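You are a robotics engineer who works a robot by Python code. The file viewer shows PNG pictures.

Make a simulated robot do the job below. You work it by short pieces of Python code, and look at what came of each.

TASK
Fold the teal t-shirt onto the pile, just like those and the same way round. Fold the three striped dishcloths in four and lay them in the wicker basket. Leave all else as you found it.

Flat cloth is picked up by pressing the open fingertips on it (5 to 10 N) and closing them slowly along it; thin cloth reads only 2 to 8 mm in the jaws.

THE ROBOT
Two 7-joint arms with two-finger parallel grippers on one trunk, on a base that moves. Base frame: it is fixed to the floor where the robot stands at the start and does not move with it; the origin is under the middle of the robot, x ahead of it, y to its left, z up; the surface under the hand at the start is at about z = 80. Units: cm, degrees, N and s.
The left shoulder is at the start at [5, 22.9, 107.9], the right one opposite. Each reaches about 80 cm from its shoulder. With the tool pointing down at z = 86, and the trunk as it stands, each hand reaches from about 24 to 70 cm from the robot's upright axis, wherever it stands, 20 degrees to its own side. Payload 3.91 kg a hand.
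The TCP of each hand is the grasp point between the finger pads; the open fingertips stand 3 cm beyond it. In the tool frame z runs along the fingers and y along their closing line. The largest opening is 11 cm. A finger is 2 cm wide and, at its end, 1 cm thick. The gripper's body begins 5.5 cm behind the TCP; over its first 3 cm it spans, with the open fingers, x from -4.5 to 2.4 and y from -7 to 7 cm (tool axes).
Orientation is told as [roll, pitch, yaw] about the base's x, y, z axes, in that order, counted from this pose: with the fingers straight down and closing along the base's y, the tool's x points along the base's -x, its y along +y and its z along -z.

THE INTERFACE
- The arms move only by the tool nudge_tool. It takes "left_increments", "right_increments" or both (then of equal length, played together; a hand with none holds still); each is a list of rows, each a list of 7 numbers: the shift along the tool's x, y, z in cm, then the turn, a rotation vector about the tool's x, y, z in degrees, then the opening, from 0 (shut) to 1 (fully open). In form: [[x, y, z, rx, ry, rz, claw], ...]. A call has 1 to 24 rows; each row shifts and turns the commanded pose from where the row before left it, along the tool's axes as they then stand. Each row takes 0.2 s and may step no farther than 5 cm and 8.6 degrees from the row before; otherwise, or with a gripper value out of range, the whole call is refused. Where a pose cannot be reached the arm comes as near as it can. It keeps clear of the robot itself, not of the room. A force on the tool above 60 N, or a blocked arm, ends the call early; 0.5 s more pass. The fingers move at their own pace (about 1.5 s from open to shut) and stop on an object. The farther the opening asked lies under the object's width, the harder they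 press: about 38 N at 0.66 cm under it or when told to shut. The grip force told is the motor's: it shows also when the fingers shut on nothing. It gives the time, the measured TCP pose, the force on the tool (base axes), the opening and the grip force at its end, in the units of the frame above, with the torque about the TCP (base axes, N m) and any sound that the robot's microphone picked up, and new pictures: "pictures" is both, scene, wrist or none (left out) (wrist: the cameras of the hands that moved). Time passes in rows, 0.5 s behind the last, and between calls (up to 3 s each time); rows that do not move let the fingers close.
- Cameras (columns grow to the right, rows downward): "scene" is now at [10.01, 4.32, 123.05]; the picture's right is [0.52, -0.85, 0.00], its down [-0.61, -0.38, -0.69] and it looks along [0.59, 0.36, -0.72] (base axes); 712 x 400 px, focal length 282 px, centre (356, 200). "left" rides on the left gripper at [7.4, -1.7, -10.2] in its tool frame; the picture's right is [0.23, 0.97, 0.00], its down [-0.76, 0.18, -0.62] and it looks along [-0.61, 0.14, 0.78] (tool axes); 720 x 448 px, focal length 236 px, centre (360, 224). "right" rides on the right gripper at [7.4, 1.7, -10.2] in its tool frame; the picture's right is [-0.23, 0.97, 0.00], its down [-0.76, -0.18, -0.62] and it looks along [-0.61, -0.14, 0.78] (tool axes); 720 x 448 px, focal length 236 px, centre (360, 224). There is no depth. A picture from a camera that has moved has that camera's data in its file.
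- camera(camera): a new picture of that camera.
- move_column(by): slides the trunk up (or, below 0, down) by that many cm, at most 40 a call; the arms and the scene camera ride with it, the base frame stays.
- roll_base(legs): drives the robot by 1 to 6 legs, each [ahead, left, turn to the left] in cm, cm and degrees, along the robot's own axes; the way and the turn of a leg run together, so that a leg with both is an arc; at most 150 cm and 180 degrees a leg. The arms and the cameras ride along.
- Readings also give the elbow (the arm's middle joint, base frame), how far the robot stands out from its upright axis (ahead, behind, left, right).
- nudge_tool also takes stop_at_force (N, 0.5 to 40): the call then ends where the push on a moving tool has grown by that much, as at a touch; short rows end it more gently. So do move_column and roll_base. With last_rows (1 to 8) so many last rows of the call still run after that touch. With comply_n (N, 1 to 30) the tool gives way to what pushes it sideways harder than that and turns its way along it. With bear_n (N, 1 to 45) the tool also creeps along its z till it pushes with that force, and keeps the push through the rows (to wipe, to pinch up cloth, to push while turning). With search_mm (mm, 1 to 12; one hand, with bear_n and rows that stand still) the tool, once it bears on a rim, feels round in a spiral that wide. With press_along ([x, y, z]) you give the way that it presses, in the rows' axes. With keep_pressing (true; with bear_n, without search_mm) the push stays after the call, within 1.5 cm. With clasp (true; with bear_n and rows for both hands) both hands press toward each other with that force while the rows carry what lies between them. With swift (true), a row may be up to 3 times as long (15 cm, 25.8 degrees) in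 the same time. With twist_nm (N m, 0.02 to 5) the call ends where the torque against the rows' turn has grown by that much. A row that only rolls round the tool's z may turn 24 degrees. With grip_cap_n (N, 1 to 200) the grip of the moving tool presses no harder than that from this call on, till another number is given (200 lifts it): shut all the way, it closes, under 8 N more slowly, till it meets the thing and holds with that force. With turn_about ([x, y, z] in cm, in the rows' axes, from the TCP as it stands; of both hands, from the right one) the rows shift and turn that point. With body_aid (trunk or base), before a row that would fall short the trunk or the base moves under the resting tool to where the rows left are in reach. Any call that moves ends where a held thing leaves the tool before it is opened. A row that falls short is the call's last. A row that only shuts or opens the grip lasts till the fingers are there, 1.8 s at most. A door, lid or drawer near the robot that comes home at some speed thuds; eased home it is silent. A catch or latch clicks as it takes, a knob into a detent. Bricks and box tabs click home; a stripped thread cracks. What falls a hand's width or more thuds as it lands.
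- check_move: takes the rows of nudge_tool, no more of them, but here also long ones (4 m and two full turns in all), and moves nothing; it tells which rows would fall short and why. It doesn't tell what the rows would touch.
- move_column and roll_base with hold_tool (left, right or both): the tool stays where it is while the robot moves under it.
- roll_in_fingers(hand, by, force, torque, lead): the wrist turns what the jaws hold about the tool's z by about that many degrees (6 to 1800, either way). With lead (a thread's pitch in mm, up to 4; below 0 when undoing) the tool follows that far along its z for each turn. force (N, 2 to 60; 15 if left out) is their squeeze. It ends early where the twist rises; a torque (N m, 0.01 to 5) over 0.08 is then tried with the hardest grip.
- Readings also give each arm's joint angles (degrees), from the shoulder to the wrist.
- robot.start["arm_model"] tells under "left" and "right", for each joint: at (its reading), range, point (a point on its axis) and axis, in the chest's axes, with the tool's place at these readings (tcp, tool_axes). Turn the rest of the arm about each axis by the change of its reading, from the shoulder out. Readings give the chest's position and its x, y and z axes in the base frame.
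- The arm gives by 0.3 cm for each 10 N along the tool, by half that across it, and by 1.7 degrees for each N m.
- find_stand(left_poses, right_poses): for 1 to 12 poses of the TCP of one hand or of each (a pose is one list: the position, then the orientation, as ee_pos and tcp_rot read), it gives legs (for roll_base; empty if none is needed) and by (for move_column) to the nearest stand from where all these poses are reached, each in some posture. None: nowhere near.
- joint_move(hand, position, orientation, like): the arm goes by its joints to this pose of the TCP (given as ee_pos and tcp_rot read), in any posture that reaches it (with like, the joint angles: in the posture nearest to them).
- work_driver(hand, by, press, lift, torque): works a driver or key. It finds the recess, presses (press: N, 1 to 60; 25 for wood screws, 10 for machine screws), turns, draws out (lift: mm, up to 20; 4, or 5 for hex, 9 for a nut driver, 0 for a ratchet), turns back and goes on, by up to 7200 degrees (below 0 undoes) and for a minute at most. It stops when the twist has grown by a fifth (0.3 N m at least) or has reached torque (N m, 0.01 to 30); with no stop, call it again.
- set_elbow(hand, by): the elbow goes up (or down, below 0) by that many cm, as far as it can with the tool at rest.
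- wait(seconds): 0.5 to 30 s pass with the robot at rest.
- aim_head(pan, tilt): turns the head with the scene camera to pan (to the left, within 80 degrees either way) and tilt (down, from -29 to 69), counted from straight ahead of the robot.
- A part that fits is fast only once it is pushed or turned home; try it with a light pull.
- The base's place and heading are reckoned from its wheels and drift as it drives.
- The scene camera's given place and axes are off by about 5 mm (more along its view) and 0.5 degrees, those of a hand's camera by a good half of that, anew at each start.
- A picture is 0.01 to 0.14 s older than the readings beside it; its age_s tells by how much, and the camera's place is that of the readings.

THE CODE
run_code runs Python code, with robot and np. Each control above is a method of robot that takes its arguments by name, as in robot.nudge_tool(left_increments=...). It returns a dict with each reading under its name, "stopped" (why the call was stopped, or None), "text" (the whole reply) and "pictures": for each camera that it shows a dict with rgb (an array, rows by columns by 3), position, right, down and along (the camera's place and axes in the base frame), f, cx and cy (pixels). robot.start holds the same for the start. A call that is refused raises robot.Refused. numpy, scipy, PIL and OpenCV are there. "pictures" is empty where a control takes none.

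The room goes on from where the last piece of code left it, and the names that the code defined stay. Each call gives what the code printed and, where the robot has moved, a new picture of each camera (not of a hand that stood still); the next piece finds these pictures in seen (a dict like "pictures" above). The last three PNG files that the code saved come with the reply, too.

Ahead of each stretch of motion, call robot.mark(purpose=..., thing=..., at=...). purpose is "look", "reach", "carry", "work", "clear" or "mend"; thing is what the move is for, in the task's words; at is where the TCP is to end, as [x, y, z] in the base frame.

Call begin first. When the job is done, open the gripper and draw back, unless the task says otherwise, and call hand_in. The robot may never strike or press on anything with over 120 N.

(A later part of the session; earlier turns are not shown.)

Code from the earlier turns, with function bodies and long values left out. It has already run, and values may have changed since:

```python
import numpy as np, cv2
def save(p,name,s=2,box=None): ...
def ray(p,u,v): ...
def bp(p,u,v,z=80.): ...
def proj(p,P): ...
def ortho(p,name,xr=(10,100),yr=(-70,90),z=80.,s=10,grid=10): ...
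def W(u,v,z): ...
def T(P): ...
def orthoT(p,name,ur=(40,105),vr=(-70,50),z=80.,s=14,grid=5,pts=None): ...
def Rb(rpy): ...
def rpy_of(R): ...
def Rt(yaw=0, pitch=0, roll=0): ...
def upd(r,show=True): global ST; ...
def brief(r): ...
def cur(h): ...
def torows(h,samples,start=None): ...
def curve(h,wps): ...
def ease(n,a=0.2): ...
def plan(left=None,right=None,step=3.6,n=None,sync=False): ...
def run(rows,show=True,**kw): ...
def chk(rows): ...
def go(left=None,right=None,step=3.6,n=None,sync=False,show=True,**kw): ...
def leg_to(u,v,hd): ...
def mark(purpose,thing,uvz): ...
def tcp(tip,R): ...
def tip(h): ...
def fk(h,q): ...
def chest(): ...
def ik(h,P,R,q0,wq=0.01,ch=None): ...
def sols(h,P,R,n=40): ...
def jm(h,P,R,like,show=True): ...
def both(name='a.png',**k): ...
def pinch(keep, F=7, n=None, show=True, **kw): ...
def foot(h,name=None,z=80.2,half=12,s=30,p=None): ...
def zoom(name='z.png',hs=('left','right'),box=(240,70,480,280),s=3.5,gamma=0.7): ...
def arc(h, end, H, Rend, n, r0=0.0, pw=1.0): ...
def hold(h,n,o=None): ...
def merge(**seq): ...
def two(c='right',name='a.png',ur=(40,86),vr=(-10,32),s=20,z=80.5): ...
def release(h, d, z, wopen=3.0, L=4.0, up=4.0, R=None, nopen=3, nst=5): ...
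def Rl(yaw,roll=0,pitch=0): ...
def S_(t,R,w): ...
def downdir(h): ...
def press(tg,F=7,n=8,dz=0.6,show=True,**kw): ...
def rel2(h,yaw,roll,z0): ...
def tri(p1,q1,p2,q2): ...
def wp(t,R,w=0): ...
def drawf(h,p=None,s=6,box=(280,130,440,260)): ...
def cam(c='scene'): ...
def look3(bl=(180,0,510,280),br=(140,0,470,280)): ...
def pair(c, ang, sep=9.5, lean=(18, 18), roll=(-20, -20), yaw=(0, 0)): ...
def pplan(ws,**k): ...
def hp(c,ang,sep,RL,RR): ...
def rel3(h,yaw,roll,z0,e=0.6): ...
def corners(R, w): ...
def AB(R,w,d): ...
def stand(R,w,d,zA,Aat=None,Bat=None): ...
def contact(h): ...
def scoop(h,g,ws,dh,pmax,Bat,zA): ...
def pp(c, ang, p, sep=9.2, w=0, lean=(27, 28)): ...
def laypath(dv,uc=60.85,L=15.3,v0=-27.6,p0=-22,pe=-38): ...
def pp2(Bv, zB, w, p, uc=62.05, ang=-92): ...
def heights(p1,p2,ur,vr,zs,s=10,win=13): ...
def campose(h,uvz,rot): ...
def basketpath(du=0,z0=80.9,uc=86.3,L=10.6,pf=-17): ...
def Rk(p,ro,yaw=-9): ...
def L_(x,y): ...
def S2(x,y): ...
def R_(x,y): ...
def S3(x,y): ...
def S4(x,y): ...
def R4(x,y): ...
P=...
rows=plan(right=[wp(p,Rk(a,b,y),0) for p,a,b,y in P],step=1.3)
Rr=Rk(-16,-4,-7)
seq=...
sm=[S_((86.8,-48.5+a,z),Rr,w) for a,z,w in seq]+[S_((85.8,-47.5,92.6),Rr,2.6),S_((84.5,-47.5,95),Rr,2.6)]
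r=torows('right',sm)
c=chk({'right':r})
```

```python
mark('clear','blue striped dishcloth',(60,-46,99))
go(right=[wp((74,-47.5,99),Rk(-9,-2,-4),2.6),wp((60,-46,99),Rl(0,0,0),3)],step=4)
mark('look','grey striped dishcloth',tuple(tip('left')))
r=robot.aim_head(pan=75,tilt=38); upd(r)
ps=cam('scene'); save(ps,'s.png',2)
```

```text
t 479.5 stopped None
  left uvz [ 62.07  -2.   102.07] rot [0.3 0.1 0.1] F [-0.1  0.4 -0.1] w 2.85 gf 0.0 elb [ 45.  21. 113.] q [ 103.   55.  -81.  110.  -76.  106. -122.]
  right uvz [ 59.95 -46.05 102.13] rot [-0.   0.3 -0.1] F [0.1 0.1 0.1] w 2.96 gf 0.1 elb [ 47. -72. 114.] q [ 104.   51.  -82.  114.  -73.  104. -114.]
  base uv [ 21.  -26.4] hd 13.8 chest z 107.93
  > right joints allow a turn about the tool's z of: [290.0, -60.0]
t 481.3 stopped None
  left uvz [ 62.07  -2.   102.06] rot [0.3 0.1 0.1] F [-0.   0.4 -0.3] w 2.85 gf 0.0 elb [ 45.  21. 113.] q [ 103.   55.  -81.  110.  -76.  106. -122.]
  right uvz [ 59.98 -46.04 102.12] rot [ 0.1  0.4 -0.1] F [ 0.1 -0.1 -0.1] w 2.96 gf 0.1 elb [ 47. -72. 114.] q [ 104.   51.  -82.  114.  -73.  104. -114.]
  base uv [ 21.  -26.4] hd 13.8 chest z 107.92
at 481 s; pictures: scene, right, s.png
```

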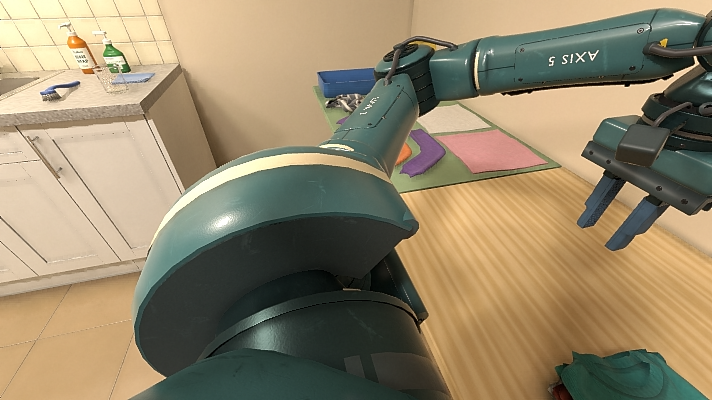

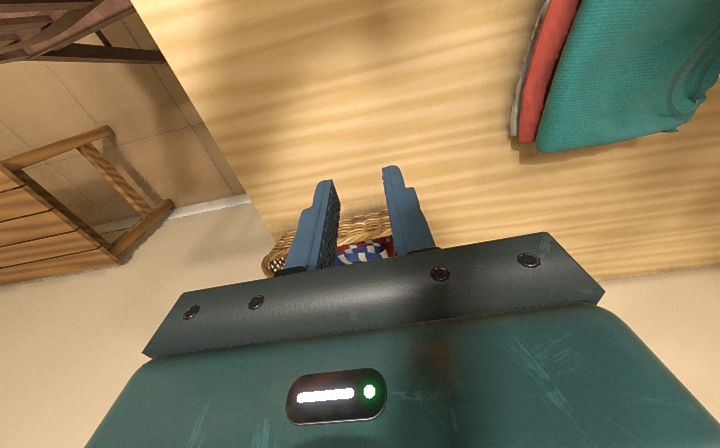

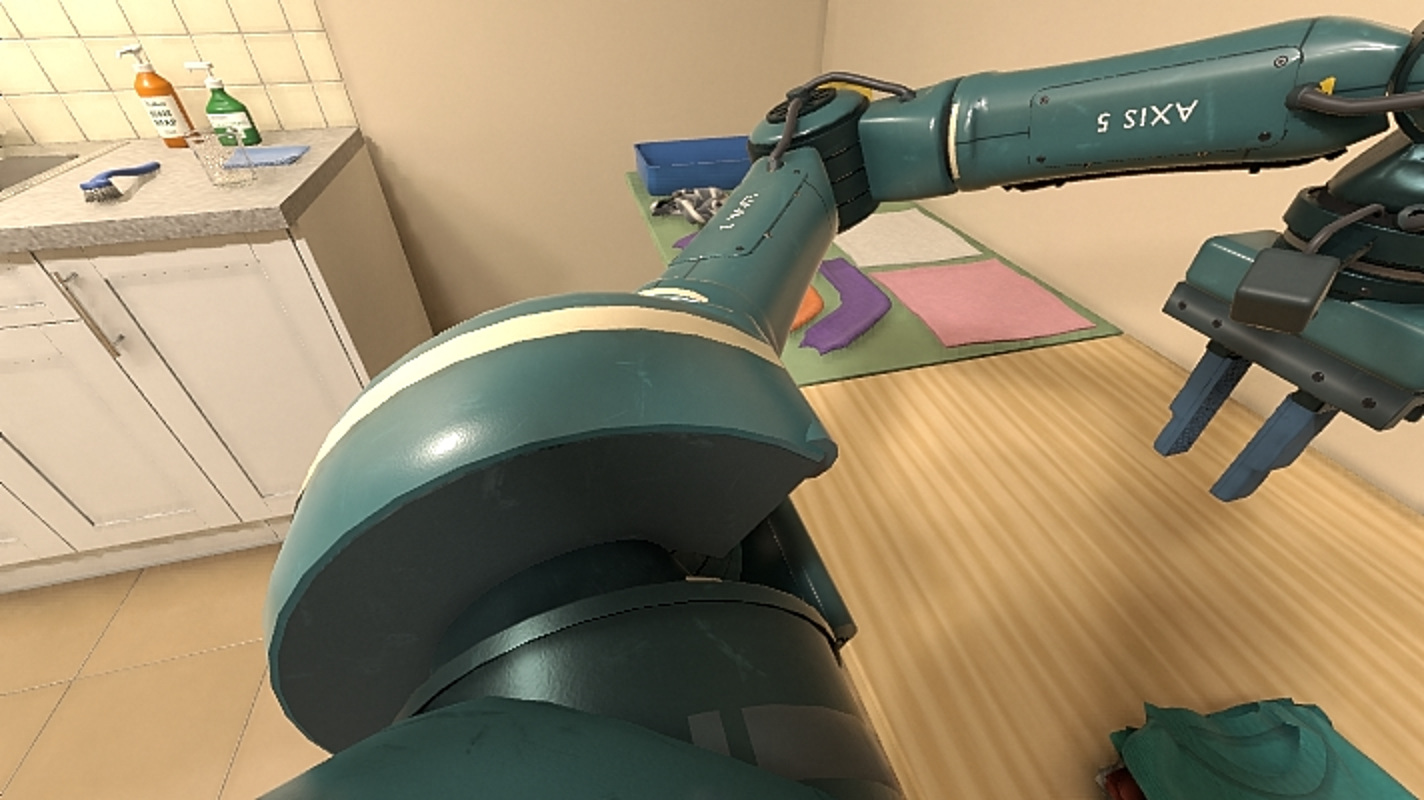

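```python
def bpz(p,x,y,z):
    dvec=np.array(p['along'])+np.array(p['right'])*(x-p['cx'])/p['f']+np.array(p['down'])*(y-p['cy'])/p['f']
    o=np.array(p['position']); s=(z-o[2])/dvec[2]
    return np.round(T(o+s*dvec),1)
print('floor',bpz(ps,0,295,0),bpz(ps,137,271,0))
for z in (85,90,92): print(z,bpz(ps,141,105,z),bpz(ps,0,114,z),bpz(ps,179,64,z))
print('green far',bpz(ps,313,87,80))
txt=r['text']; i=txt.find('stands out'); print(txt[max(0,i-100):i+300])
print({k:v for k,v in r.items() if k not in('pictures','text')}.keys())
```

```text
floor [-123.4  108.3    0. ] [-62.2 106.8   0. ]
85 [-26.2 112.3  85. ] [-73.5 115.5  85. ] [-26.2 183.4  85. ]
90 [-19.5  95.8  90. ] [-60.8  98.5  90. ] [-19.5 157.8  90. ]
92 [-16.8  89.2  92. ] [-55.7  91.8  92. ] [-16.8 147.6  92. ]
green far [ 45.2 135.1  80. ]
8.4, 113.51]
trunk travel left (down, up): [-29.8, 20.5]
robot x, y, heading: [26.77, -20.55, 13.8]
stands out: [46.0, 30.0, 54.0, 52.0]
chest position: [26.95, -20.06, 107.92]
chest axes: [[0.9711, 0.2387, 0.0], [-0.2387, 0.9711, 0.0], [0.0, 0.0, 1.0]]
head pan, tilt: [74.9, 38.1]
dict_keys(['stopped', 'time_s', 'left_ee_pos', 'left_tcp_rot', 'left_force', 'left_torque', 'left_gripper_width', 'left_finger_force', 'left_joint angles', 'left_elbow', 'right_ee_pos', 'right_tcp_rot', 'right_force', 'right_torque', 'right_gripper_width', 'right_finger_force', 'right_joint angles', 'right_elbow', 'trunk travel left (down, up)', 'robot x, y, heading', 'stands out', 'chest position', 'chest axes', 'head pan, tilt'])
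at 481 s; pictures: none, as the robot has not moved
```

```python
mark('reach','grey striped dishcloth',(60.5,86.4,99))
r=robot.roll_base(legs=[leg_to(19.5,62,14)]); upd(r)
ps=cam('scene'); save(ps,'s.png',2)
pl=cam('left'); save(pl,'l.png',2)
```

```text
t 489.6 stopped None
  left uvz [ 61.41  84.65 102.05] rot [ 0.3  0.1 -0.4] F [ 0.4  0.3 -0.3] w 2.85 gf 0.0 elb [ 45. 108. 113.] q [ 103.   55.  -81.  110.  -76.  106. -122.]
  right uvz [ 58.95  40.6  102.12] rot [ 0.1  0.4 -0.6] F [0.2 0.1 0.3] w 2.96 gf 0.0 elb [ 45.  15. 114.] q [ 104.   51.  -82.  114.  -73.  104. -114.]
  base uv [20.3 61.3] hd 13.1 chest z 107.92
at 490 s; pictures: scene, right, left, s.png, l.png
```

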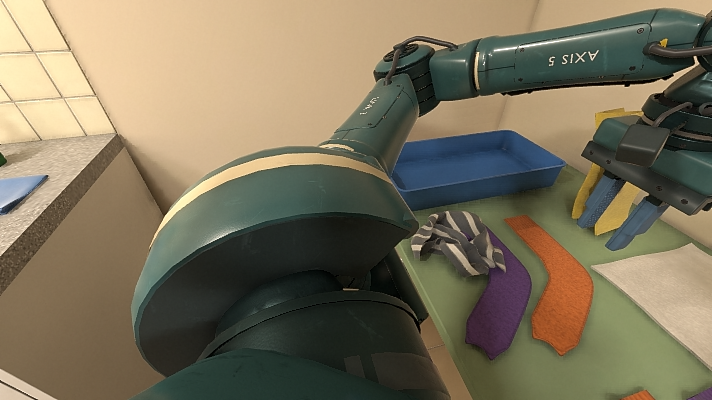

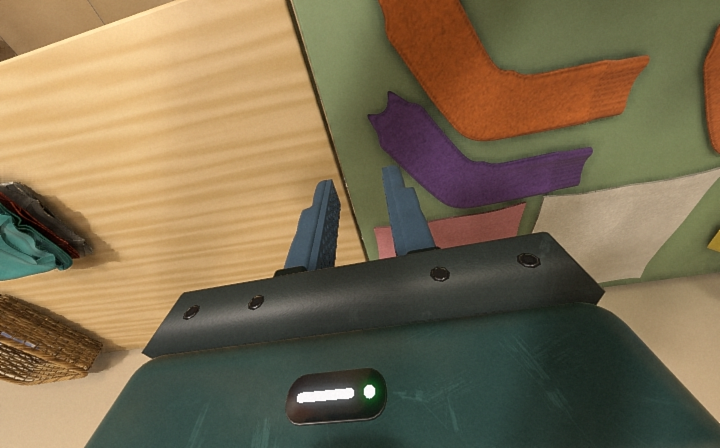

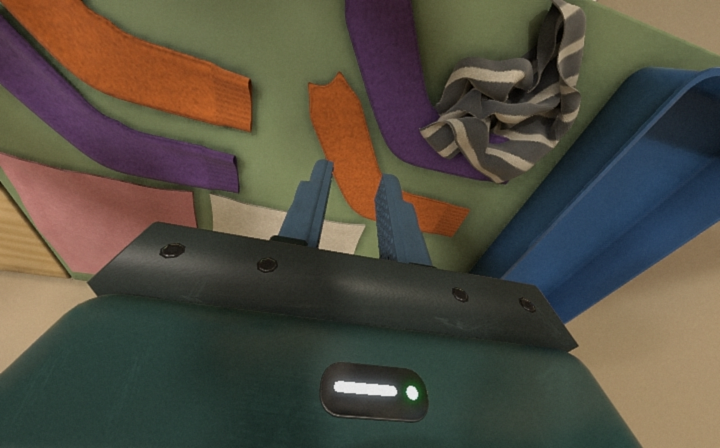

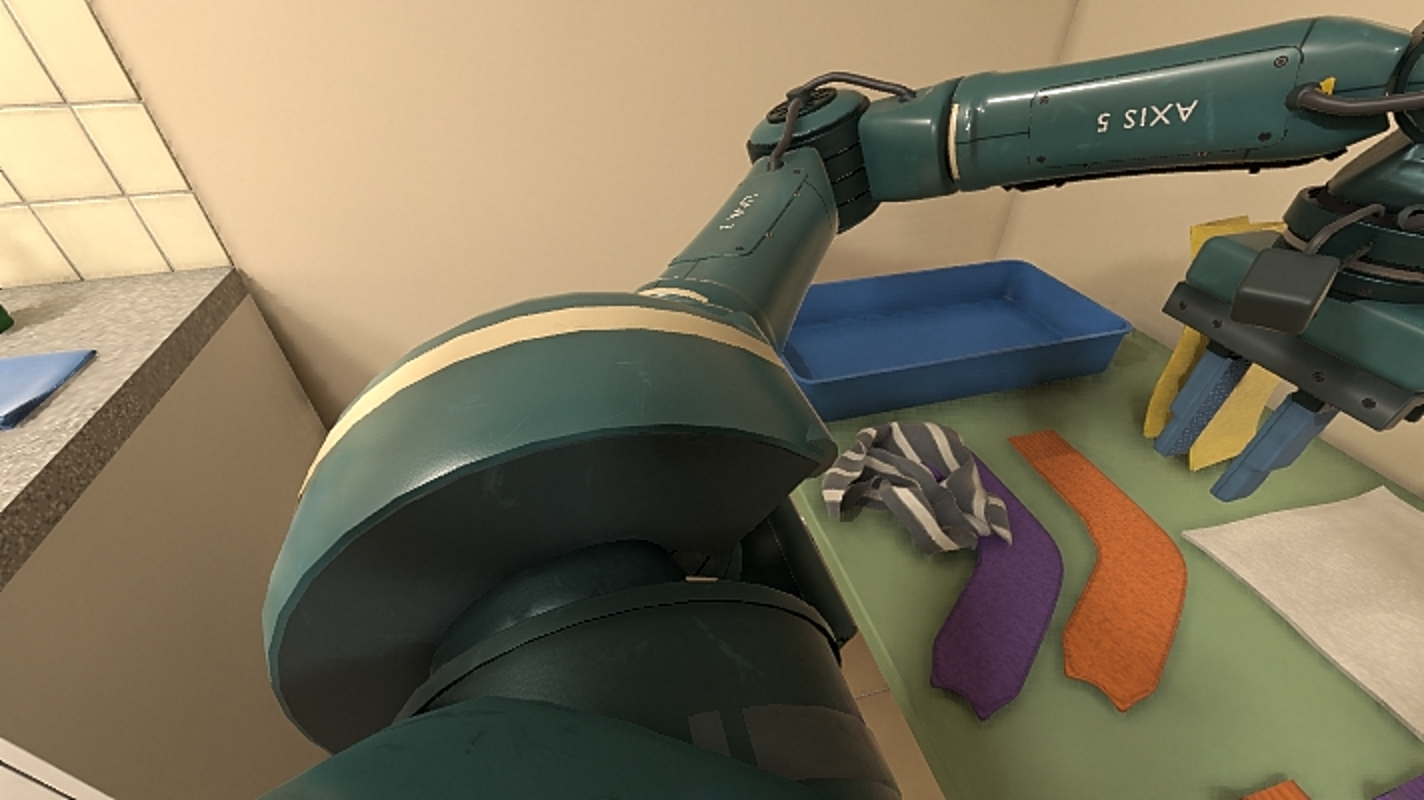

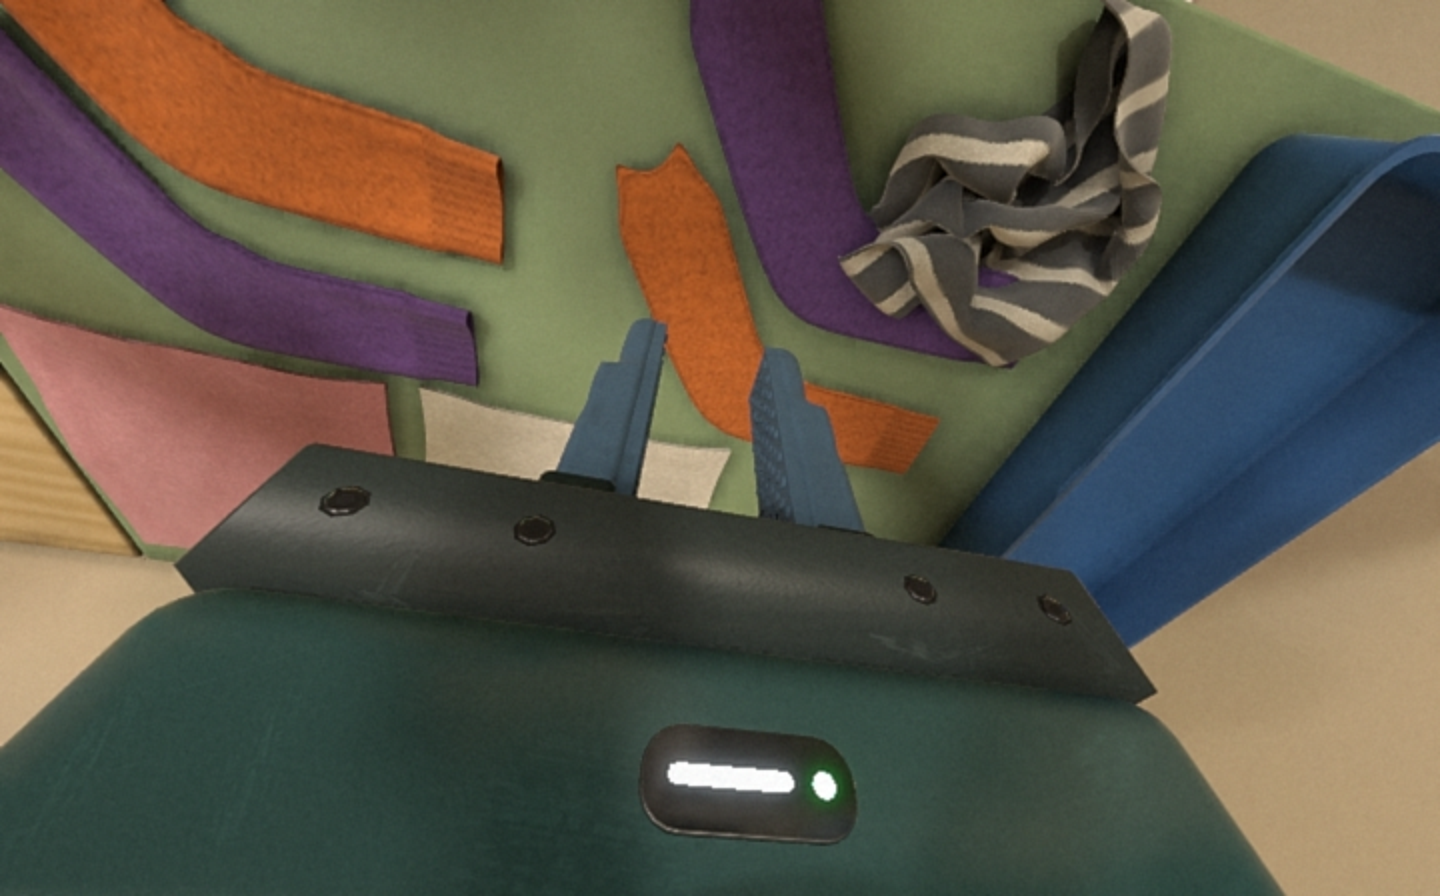

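```python
PL0=pl; PS0=ps
orthoT(pl,'o.png',(42,72),(90,120),z=81.5,s=36,grid=2)
save(pl,'l.png',6,(410,0,600,195))
save(ps,'s.png',10,(400,200,520,290))
```

```text
at 490 s; pictures: o.png, l.png, s.png
```

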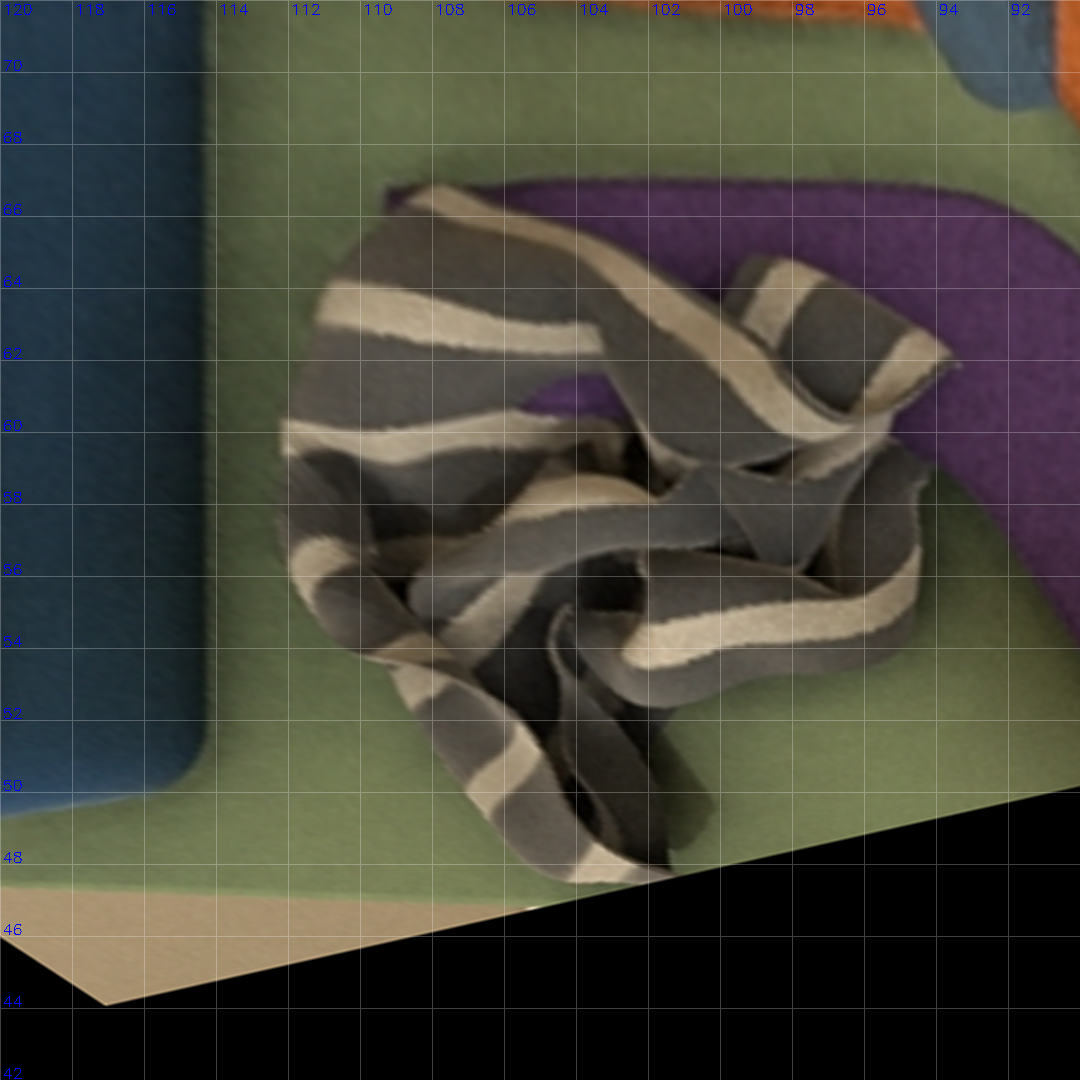

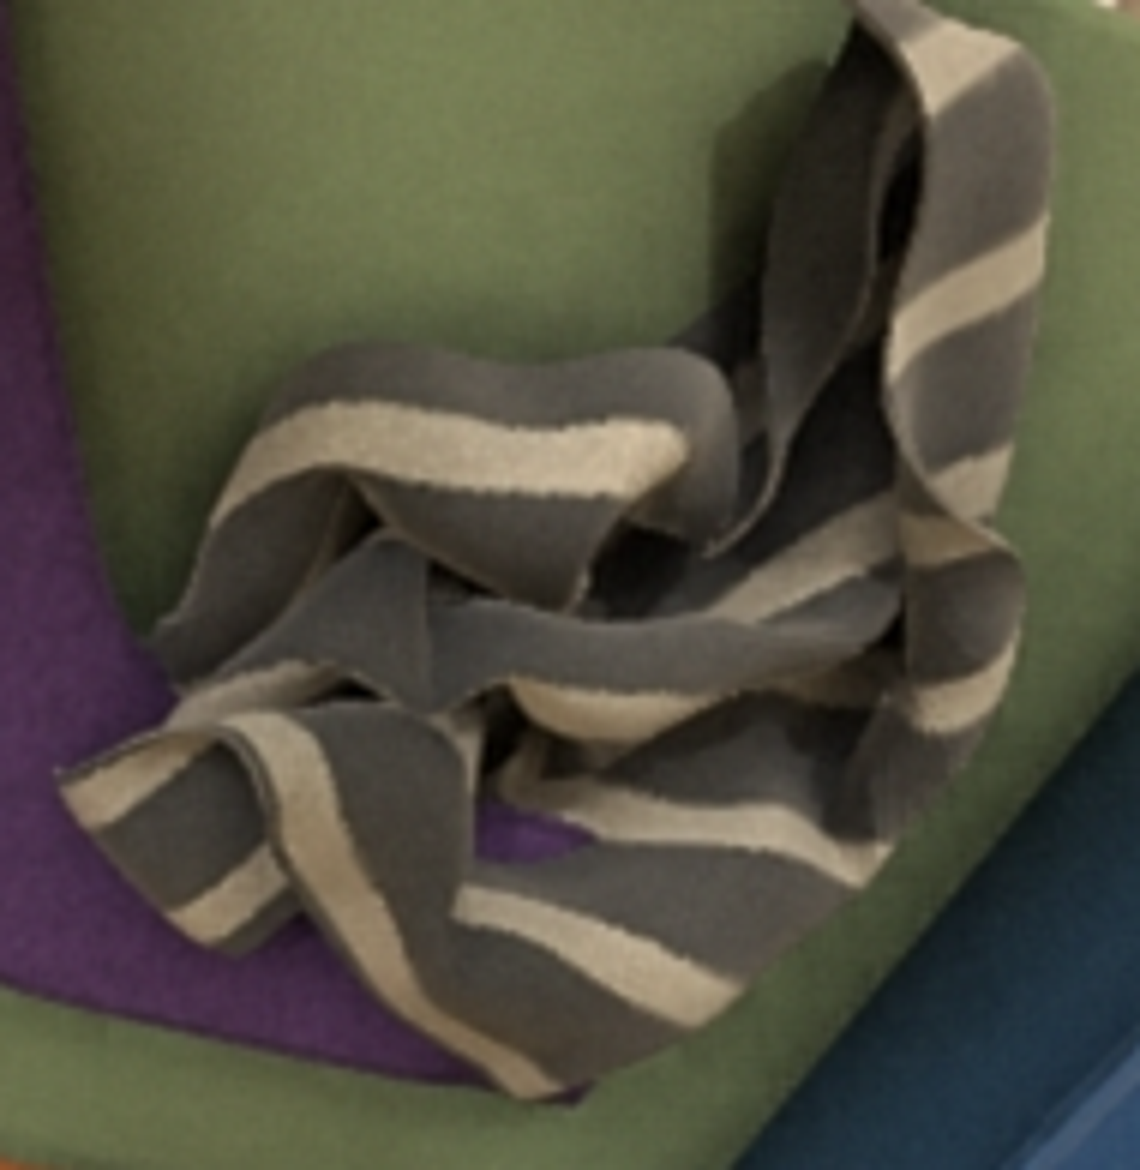

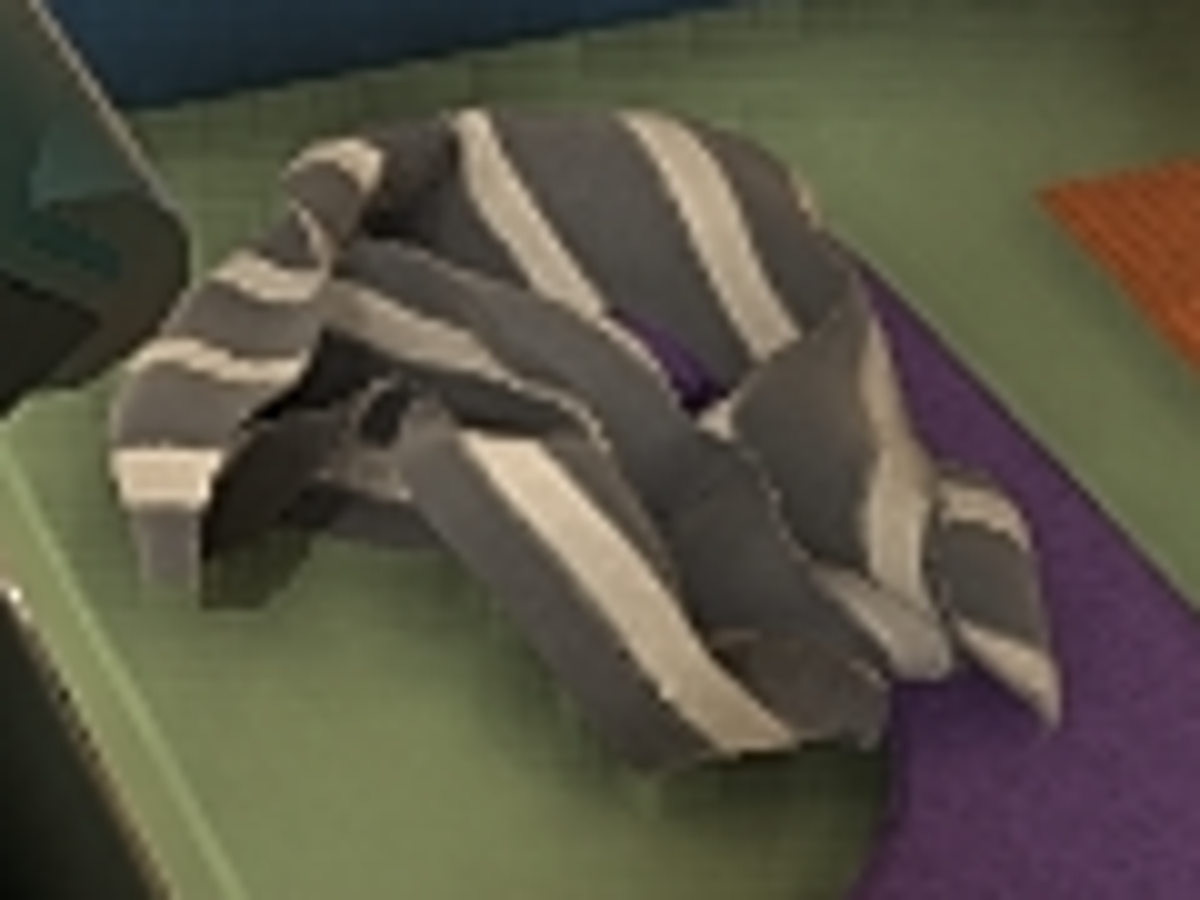

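```python
def LL(x,y): return (410+x/6,y/6)
def SS(x,y): return (400+x/10,200+y/10)
for nm,a,b in [('stripe7 edge',SS(218,452),LL(932,115)),('stripe7 edge lo',SS(207,503),LL(895,48)),('stripe6 edge',SS(310,352),LL(890,395)),('stripe6 edge lo',SS(297,380),LL(893,322)),('A',SS(1055,725),LL(58,775)),('D',SS(878,750),LL(155,632)),('loop',SS(430,400),LL(730,420))]:
    print(nm,tri(PS0,a,PL0,b))
print(bpz(PS0,*SS(195,605),80),bpz(PS0,*SS(145,590),80))
print('edge',bpz(PS0,*SS(0,450),80),bpz(PS0,*SS(240,890),80),bpz(PS0,*SS(170,890),80))
```

```text
stripe7 edge (array([ 48.8, 102.8,  82.8]), 0.24)
stripe7 edge lo (array([ 48.1, 101.8,  82.5]), 0.3)
stripe6 edge (array([ 52.1, 105.2,  82.3]), 0.15)
stripe6 edge lo (array([ 51.2, 104.2,  82.7]), 0.19)
A (array([62.1, 93.9, 80.6]), 0.3)
D (array([59.1, 94.8, 79.9]), 0.04)
loop (array([ 53.1, 102.2,  83.4]), 0.56)
[ 48.  101.5  80. ] [ 47.3 102.2  80. ]
edge [ 45.9 106.5  80. ] [45.9 95.3 80. ] [44.7 95.7 80. ]
at 490 s; pictures: none, as the robot has not moved
```

```python
mark('reach','grey striped dishcloth',(51.5,101,91))
rows=plan(left=[wp((51.5,101,91),Rl(10,0,0),3.5)],step=3.2)
c=chk(rows); print(c['text'][:300])
if 'every row' in c['text']:
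    run(rows)
    pl=cam('left'); PL1=pl; save(pl,'l.png',4,(230,0,520,230))
    orthoT(pl,'o.png',(42,66),(91,115),z=82,s=42,grid=2)
```

```text
rows 8 | every row is in reach
every row is in reach
t 491.6 stopped None
  left uvz [ 51.5  101.06  93.98] rot [ 0.   0.3 10. ] F [ 0.3  0.2 -0.3] w 3.48 gf 0.1 elb [ 25. 115. 108.] q [  93.   95.  -82.  126.  -84.   99. -138.]
  right uvz [ 58.95  40.63 102.13] rot [ 0.1  0.4 -0.6] F [0.2 0.4 0.2] w 2.96 gf 0.1 elb [ 45.  15. 113.] q [ 104.   51.  -82.  114.  -73.  104. -114.]
  base uv [20.3 61.3] hd 13.1 chest z 107.92
  > left joints allow a turn about the tool's z of: [30.0, -310.0]
at 492 s; pictures: scene, left, l.png, o.png
```

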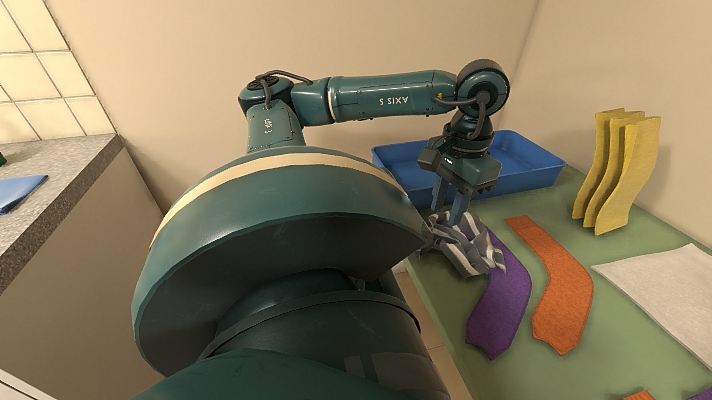

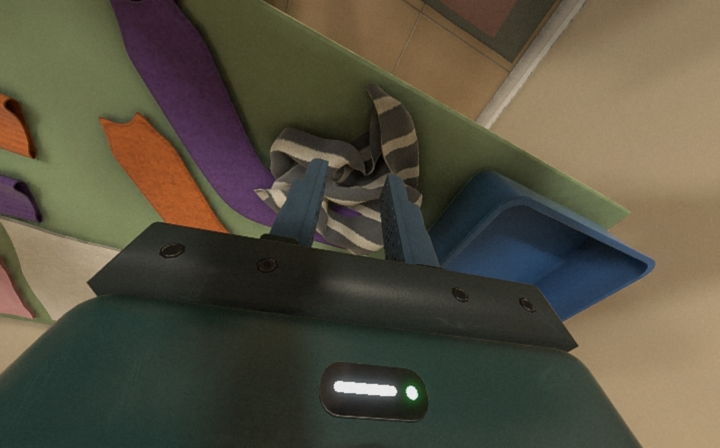

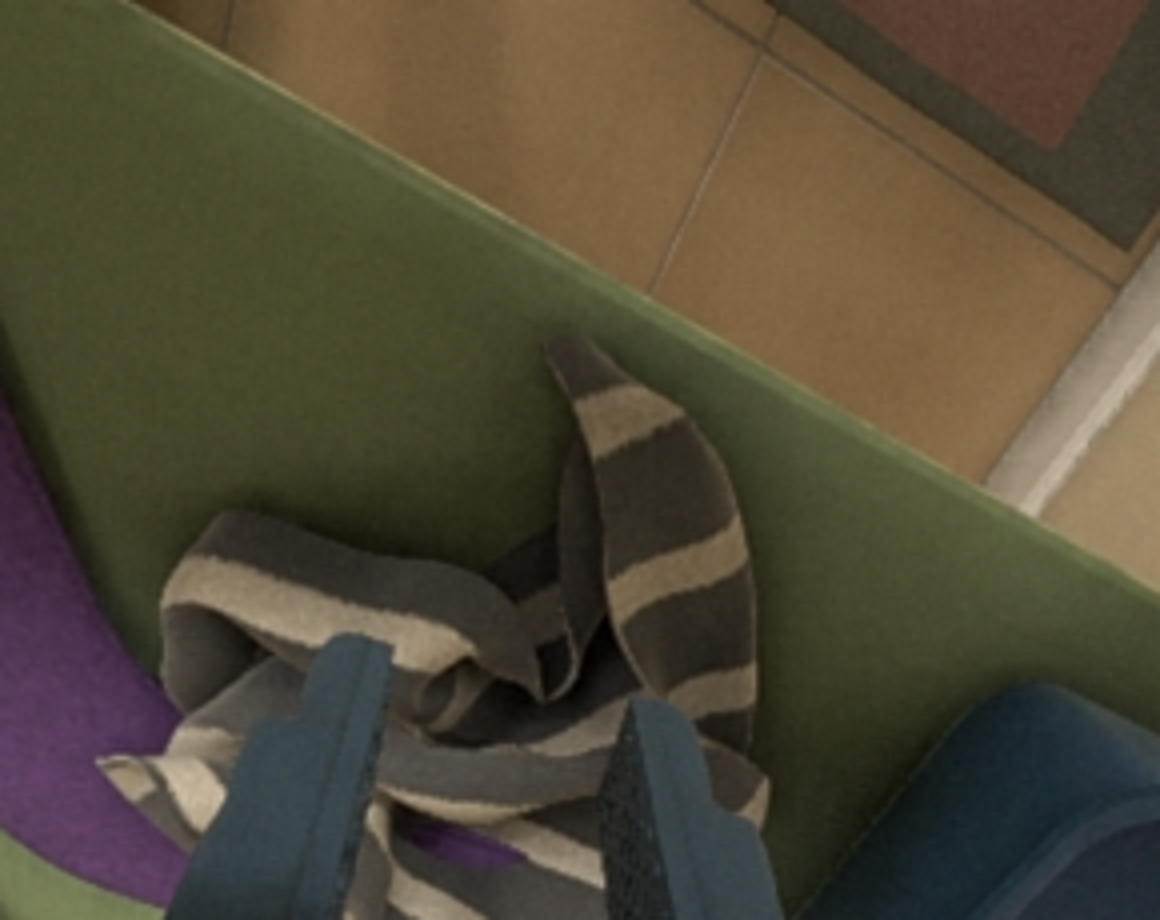

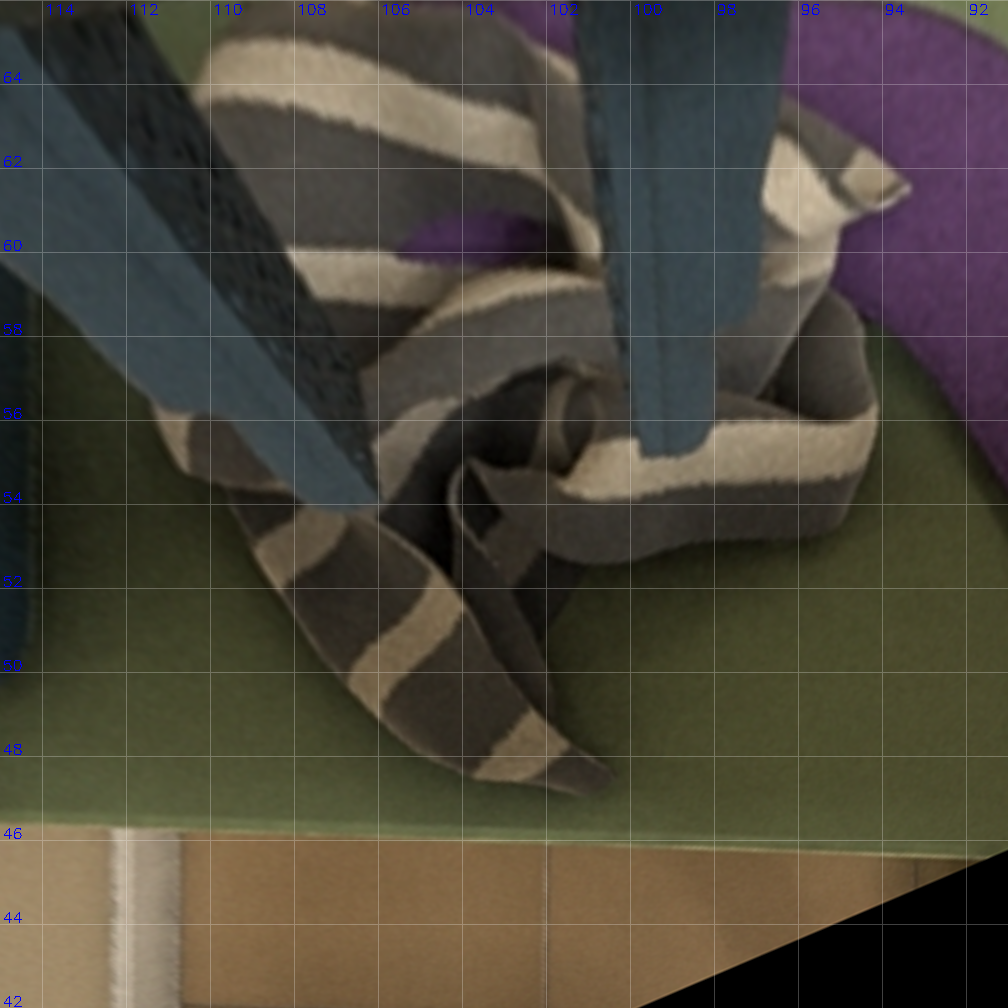

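```python
def L1(x,y): return (230+x/4,y/4)
for nm,a,b in [('tip right',SS(198,598),L1(545,345)),('tip left',SS(143,580),L1(585,337)),('stripe7 edge hi',SS(218,452),L1(595,458)),('stripe7 edge lo',SS(207,503),L1(575,402)),('stripe7 left lo',SS(122,503),L1(635,385)),('stripe7 left hi',SS(113,452),L1(685,413)),('stripe6 edge',SS(310,352),L1(615,620)),('stripe6 edge lo',SS(297,380),L1(607,582))]:
    print(nm,tri(PS0,a,PL1,b))
print(tri(PL0,LL(932,115),PL1,L1(595,458)),tri(PL0,LL(895,48),PL1,L1(575,402)))
save(PL1,'l.png',10,(350,75,430,175))
```

```text
tip right (array([ 47.5, 100.5,  81.6]), 0.2)
tip left (array([ 46.9, 101.3,  81.3]), 0.5)
stripe7 edge hi (array([ 48.6, 102.2,  83.6]), 0.47)
stripe7 edge lo (array([ 47.9, 101.3,  83.2]), 0.32)
stripe7 left lo (array([ 47.1, 102.7,  82. ]), 0.74)
stripe7 left hi (array([ 47.3, 103.8,  82.2]), 0.47)
stripe6 edge (array([ 51.5, 104.1,  83.7]), 0.42)
stripe6 edge lo (array([ 50.9, 103.5,  83.6]), 0.3)
(array([ 48.9, 102.1,  83.4]), 0.15) (array([ 48.2, 101.4,  82.8]), 0.18)
at 492 s; pictures: l.png
```

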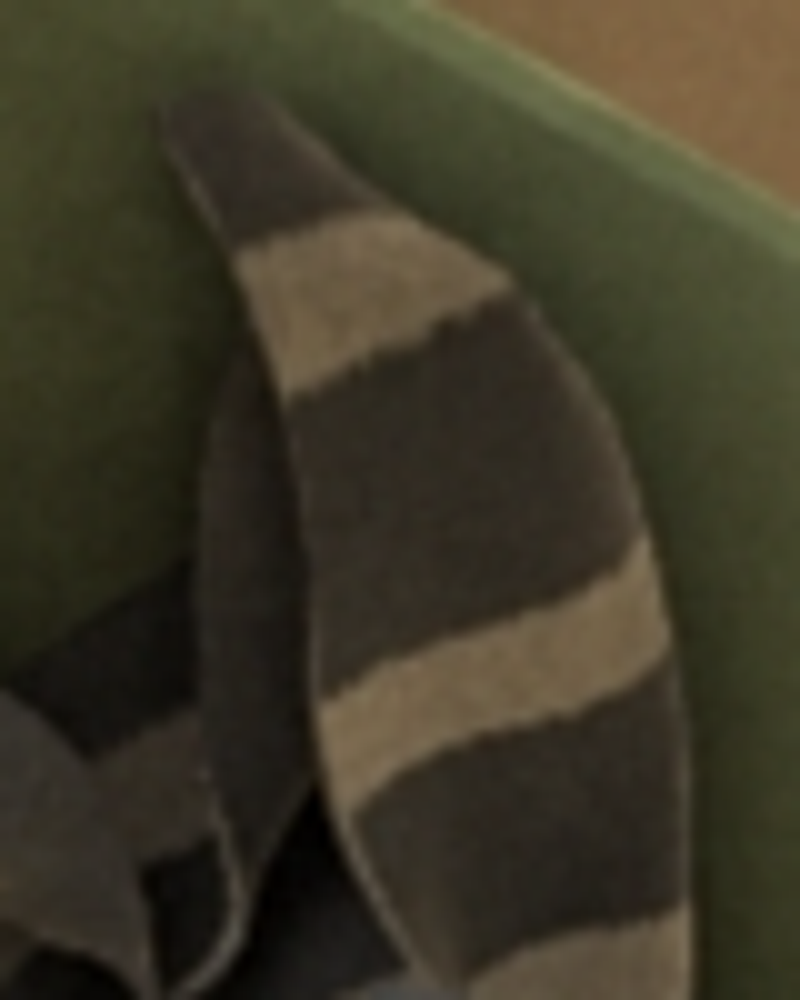

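```python
Rb=Rl(65,0,-10)
mark('reach','grey striped dishcloth',(47.7,101.4,85))
rows=plan(left=[wp((47.3,100.5,85.2),Rb,4.3)],n=9)
c=chk(rows); print(c['text'][:300])
if 'every row' in c['text']:
    run(rows)
    pl=cam('left'); PL2=pl; save(pl,'l.png',5,(260,60,470,260))
    foot('left','o.png',z=82,half=9,s=50)
```

```text
Traceback (most recent call last):
  File "code175", line 3, in <module>
    rows=plan(left=[wp((47.3,100.5,85.2),Rb,4.3)],n=9)
  File "code5", line 41, in plan
    C={h:curve(h,w) for h,w in(('left',left),('right',right)) if w}
         ~~~~~^^^^^
  File "code5", line 33, in curve
    p,R=cur(h); Ps=[p];Rs=[R];Os=[OP[h]]
        ~~~^^^
  File "code5", line 25, in cur
    def cur(h): return np.array(ST[h+'_ee_pos'],float),Rb(ST[h+'_tcp_rot'])
                                                       ~~^^^^^^^^^^^^^^^^^^
TypeError: 'numpy.ndarray' object is not callable
at 492 s; pictures: none, as the robot has not moved
```

```python
from scipy.spatial.transform import Rotation as _Rot
RGB=Rb
def Rb(rpy): return _Rot.from_euler('xyz',rpy,degrees=True).as_matrix()@np.diag([-1.,1,-1])
import types,dis
def gl(co,acc):
    for i in dis.get_instructions(co):
        if i.opname=='LOAD_GLOBAL': acc.add(i.argval)
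    for k in co.co_consts:
        if isinstance(k,types.CodeType): gl(k,acc)
    return acc
G=globals(); used={}
for n_,f in list(G.items()):
    if isinstance(f,types.FunctionType) and f.__globals__ is G:
        for g in gl(f.__code__,set()):
            if g in G: used.setdefault(g,[]).append(n_)
print({g:type(G[g]).__name__ for g in used})
p_,R_c=cur('left'); print(np.round(R_c-Rl(10,0,0),2), tip('left'))
```

```text
{'np': 'module', 'Image': 'module', 'ray': 'function', 'proj': 'function', 'cv2': 'module', 'V': 'ndarray', 'Z': 'ndarray', 'U': 'ndarray', '_Rot': 'type', 'Rot': 'type', 'RB': 'ndarray', 'TH': 'float64', 'brief': 'function', 'T': 'function', 'Rb': 'function', 'rpy_of': 'function', 'ST': 'dict', 'cur': 'function', 'W': 'function', 'OP': 'dict', 'ease': 'function', 'curve': 'function', 'torows': 'function', 'PchipInterpolator': 'type', 'Slerp': 'type', 'robot': 'Robot', 'upd': 'function', 'plan': 'function', 'run': 'function', 'OFF': 'dict', 'AM': 'dict', 'least_squares': 'function', 'chest': 'function', 'fk': 'function', 'ik': 'function', 'rng': 'Generator', 'orthoT': 'function', 'cam': 'function', 'tip': 'function', 'foot': 'function', 'S_': 'function', 'Rt': 'function', 'tcp': 'function', 'save': 'function', 'drawf': 'function', 'wp': 'function', 'corners': 'function', 'AB': 'function', 'brentq': 'function', 'stand': 'function', 'pp': 'function', 'types': 'module', 'dis': 'module', 'gl': 'function'}
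[[ 0.    0.   -0.  ]
 [ 0.    0.   -0.  ]
 [ 0.01  0.    0.  ]] [ 51.48368558 101.06050925  90.98004112]
at 492 s; pictures: none, as the robot has not moved
```

```python
print(np.round(rpy_of(Rb([10,20,30])),2) if True else '')
mark('reach','grey striped dishcloth',(47.3,100.5,85.2))
rows=plan(left=[wp((47.3,100.5,85.2),RGB,4.3)],n=10)
c=chk(rows); print(c['text'][:300])
if 'every row' in c['text']:
    run(rows)
    pl=cam('left'); PL2=pl; save(pl,'l.png',5,(260,60,470,260))
    foot('left','o.png',z=82,half=9,s=50)
```

```text
[10. 20. 30.]
rows 10 | every row is in reach
every row is in reach
t 494.1 stopped None
  left uvz [ 47.03 100.02  88.15] rot [ -0.3 -10.1  65.2] F [ 0.5  0.7 -0.1] w 4.14 gf 0.0 elb [ 21. 115. 108.] q [  89.  103.  -92.  142. -102.   91.  -75.]
  right uvz [ 58.94  40.62 102.11] rot [ 0.1  0.4 -0.6] F [-0.   0.3  0.2] w 2.96 gf 0.0 elb [ 45.  15. 113.] q [ 104.   51.  -82.  114.  -73.  104. -114.]
  base uv [20.3 61.3] hd 13.1 chest z 107.84
  > left joints allow a turn about the tool's z of: [90.0, -240.0]
at 494 s; pictures: scene, left, l.png, o.png
```

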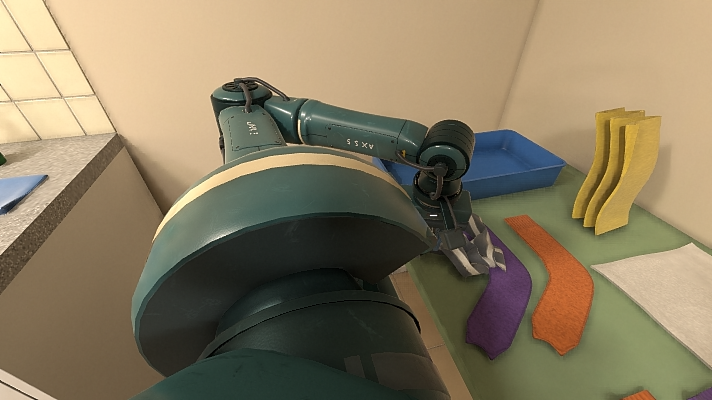

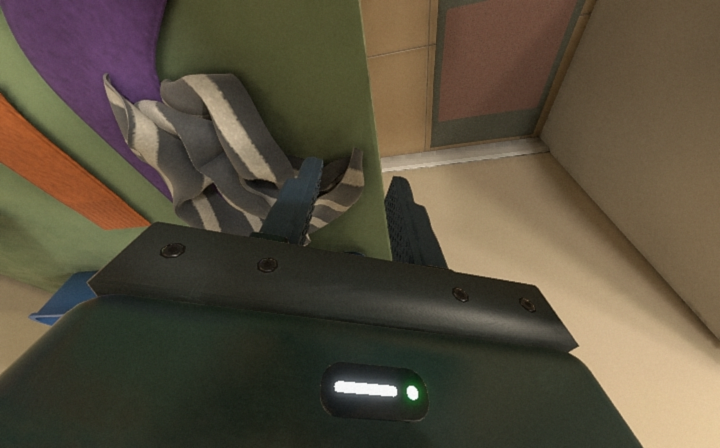

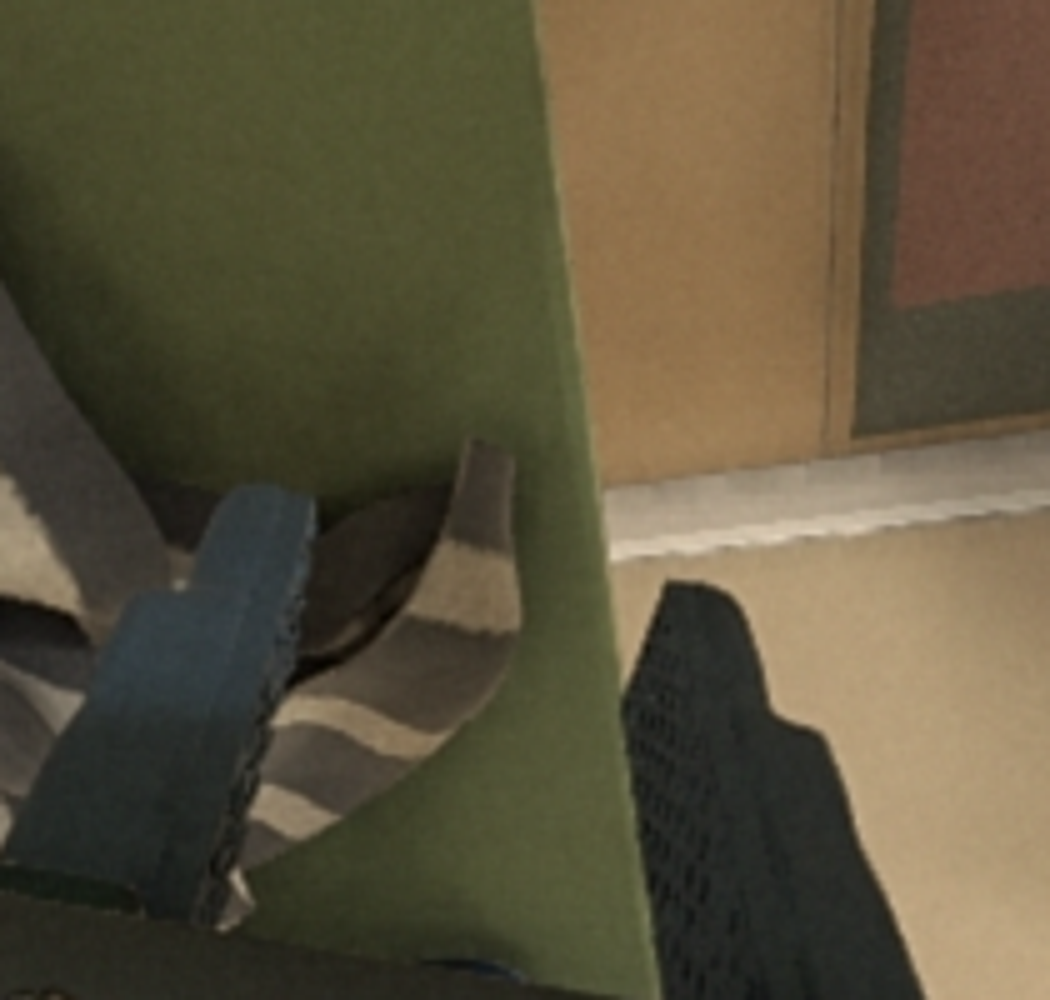

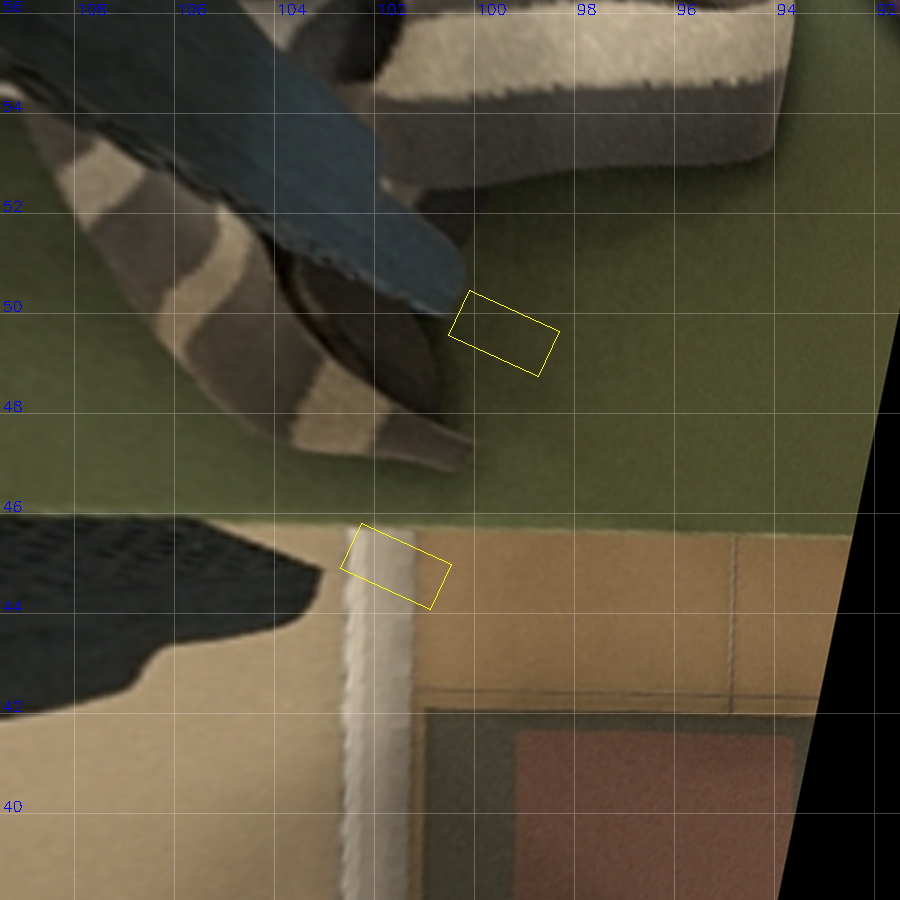

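```python
mark('reach','grey striped dishcloth',(48.0,101.6,80.9))
go(left=[wp((48.0,101.6,80.9),RGB,4.3)],n=4,show=False)
run({'left':[[0,0,0,0,0,0,w/11] for w in (3.4,2.5,1.6,0.8,0,0)]})
pl=cam('left'); save(pl,'l.png',5,(260,60,470,260))
```

```text
t 497.4 stopped None
  left uvz [ 47.85 101.14  83.9 ] rot [ 0.3 -9.8 64.5] F [0.2 0.7 0. ] w 0.18 gf 37.3 elb [ 22. 115. 108.] q [  84.  101.  -97.  138. -109.   83.  -76.]
  right uvz [ 58.95  40.63 102.13] rot [ 0.1  0.4 -0.6] F [0.  0.2 0.1] w 2.96 gf 0.0 elb [ 45.  15. 113.] q [ 104.   51.  -82.  114.  -73.  104. -114.]
  base uv [20.3 61.3] hd 13.1 chest z 107.84
  > left joints allow a turn about the tool's z of: [90.0, -250.0]
at 497 s; pictures: scene, left, l.png
```

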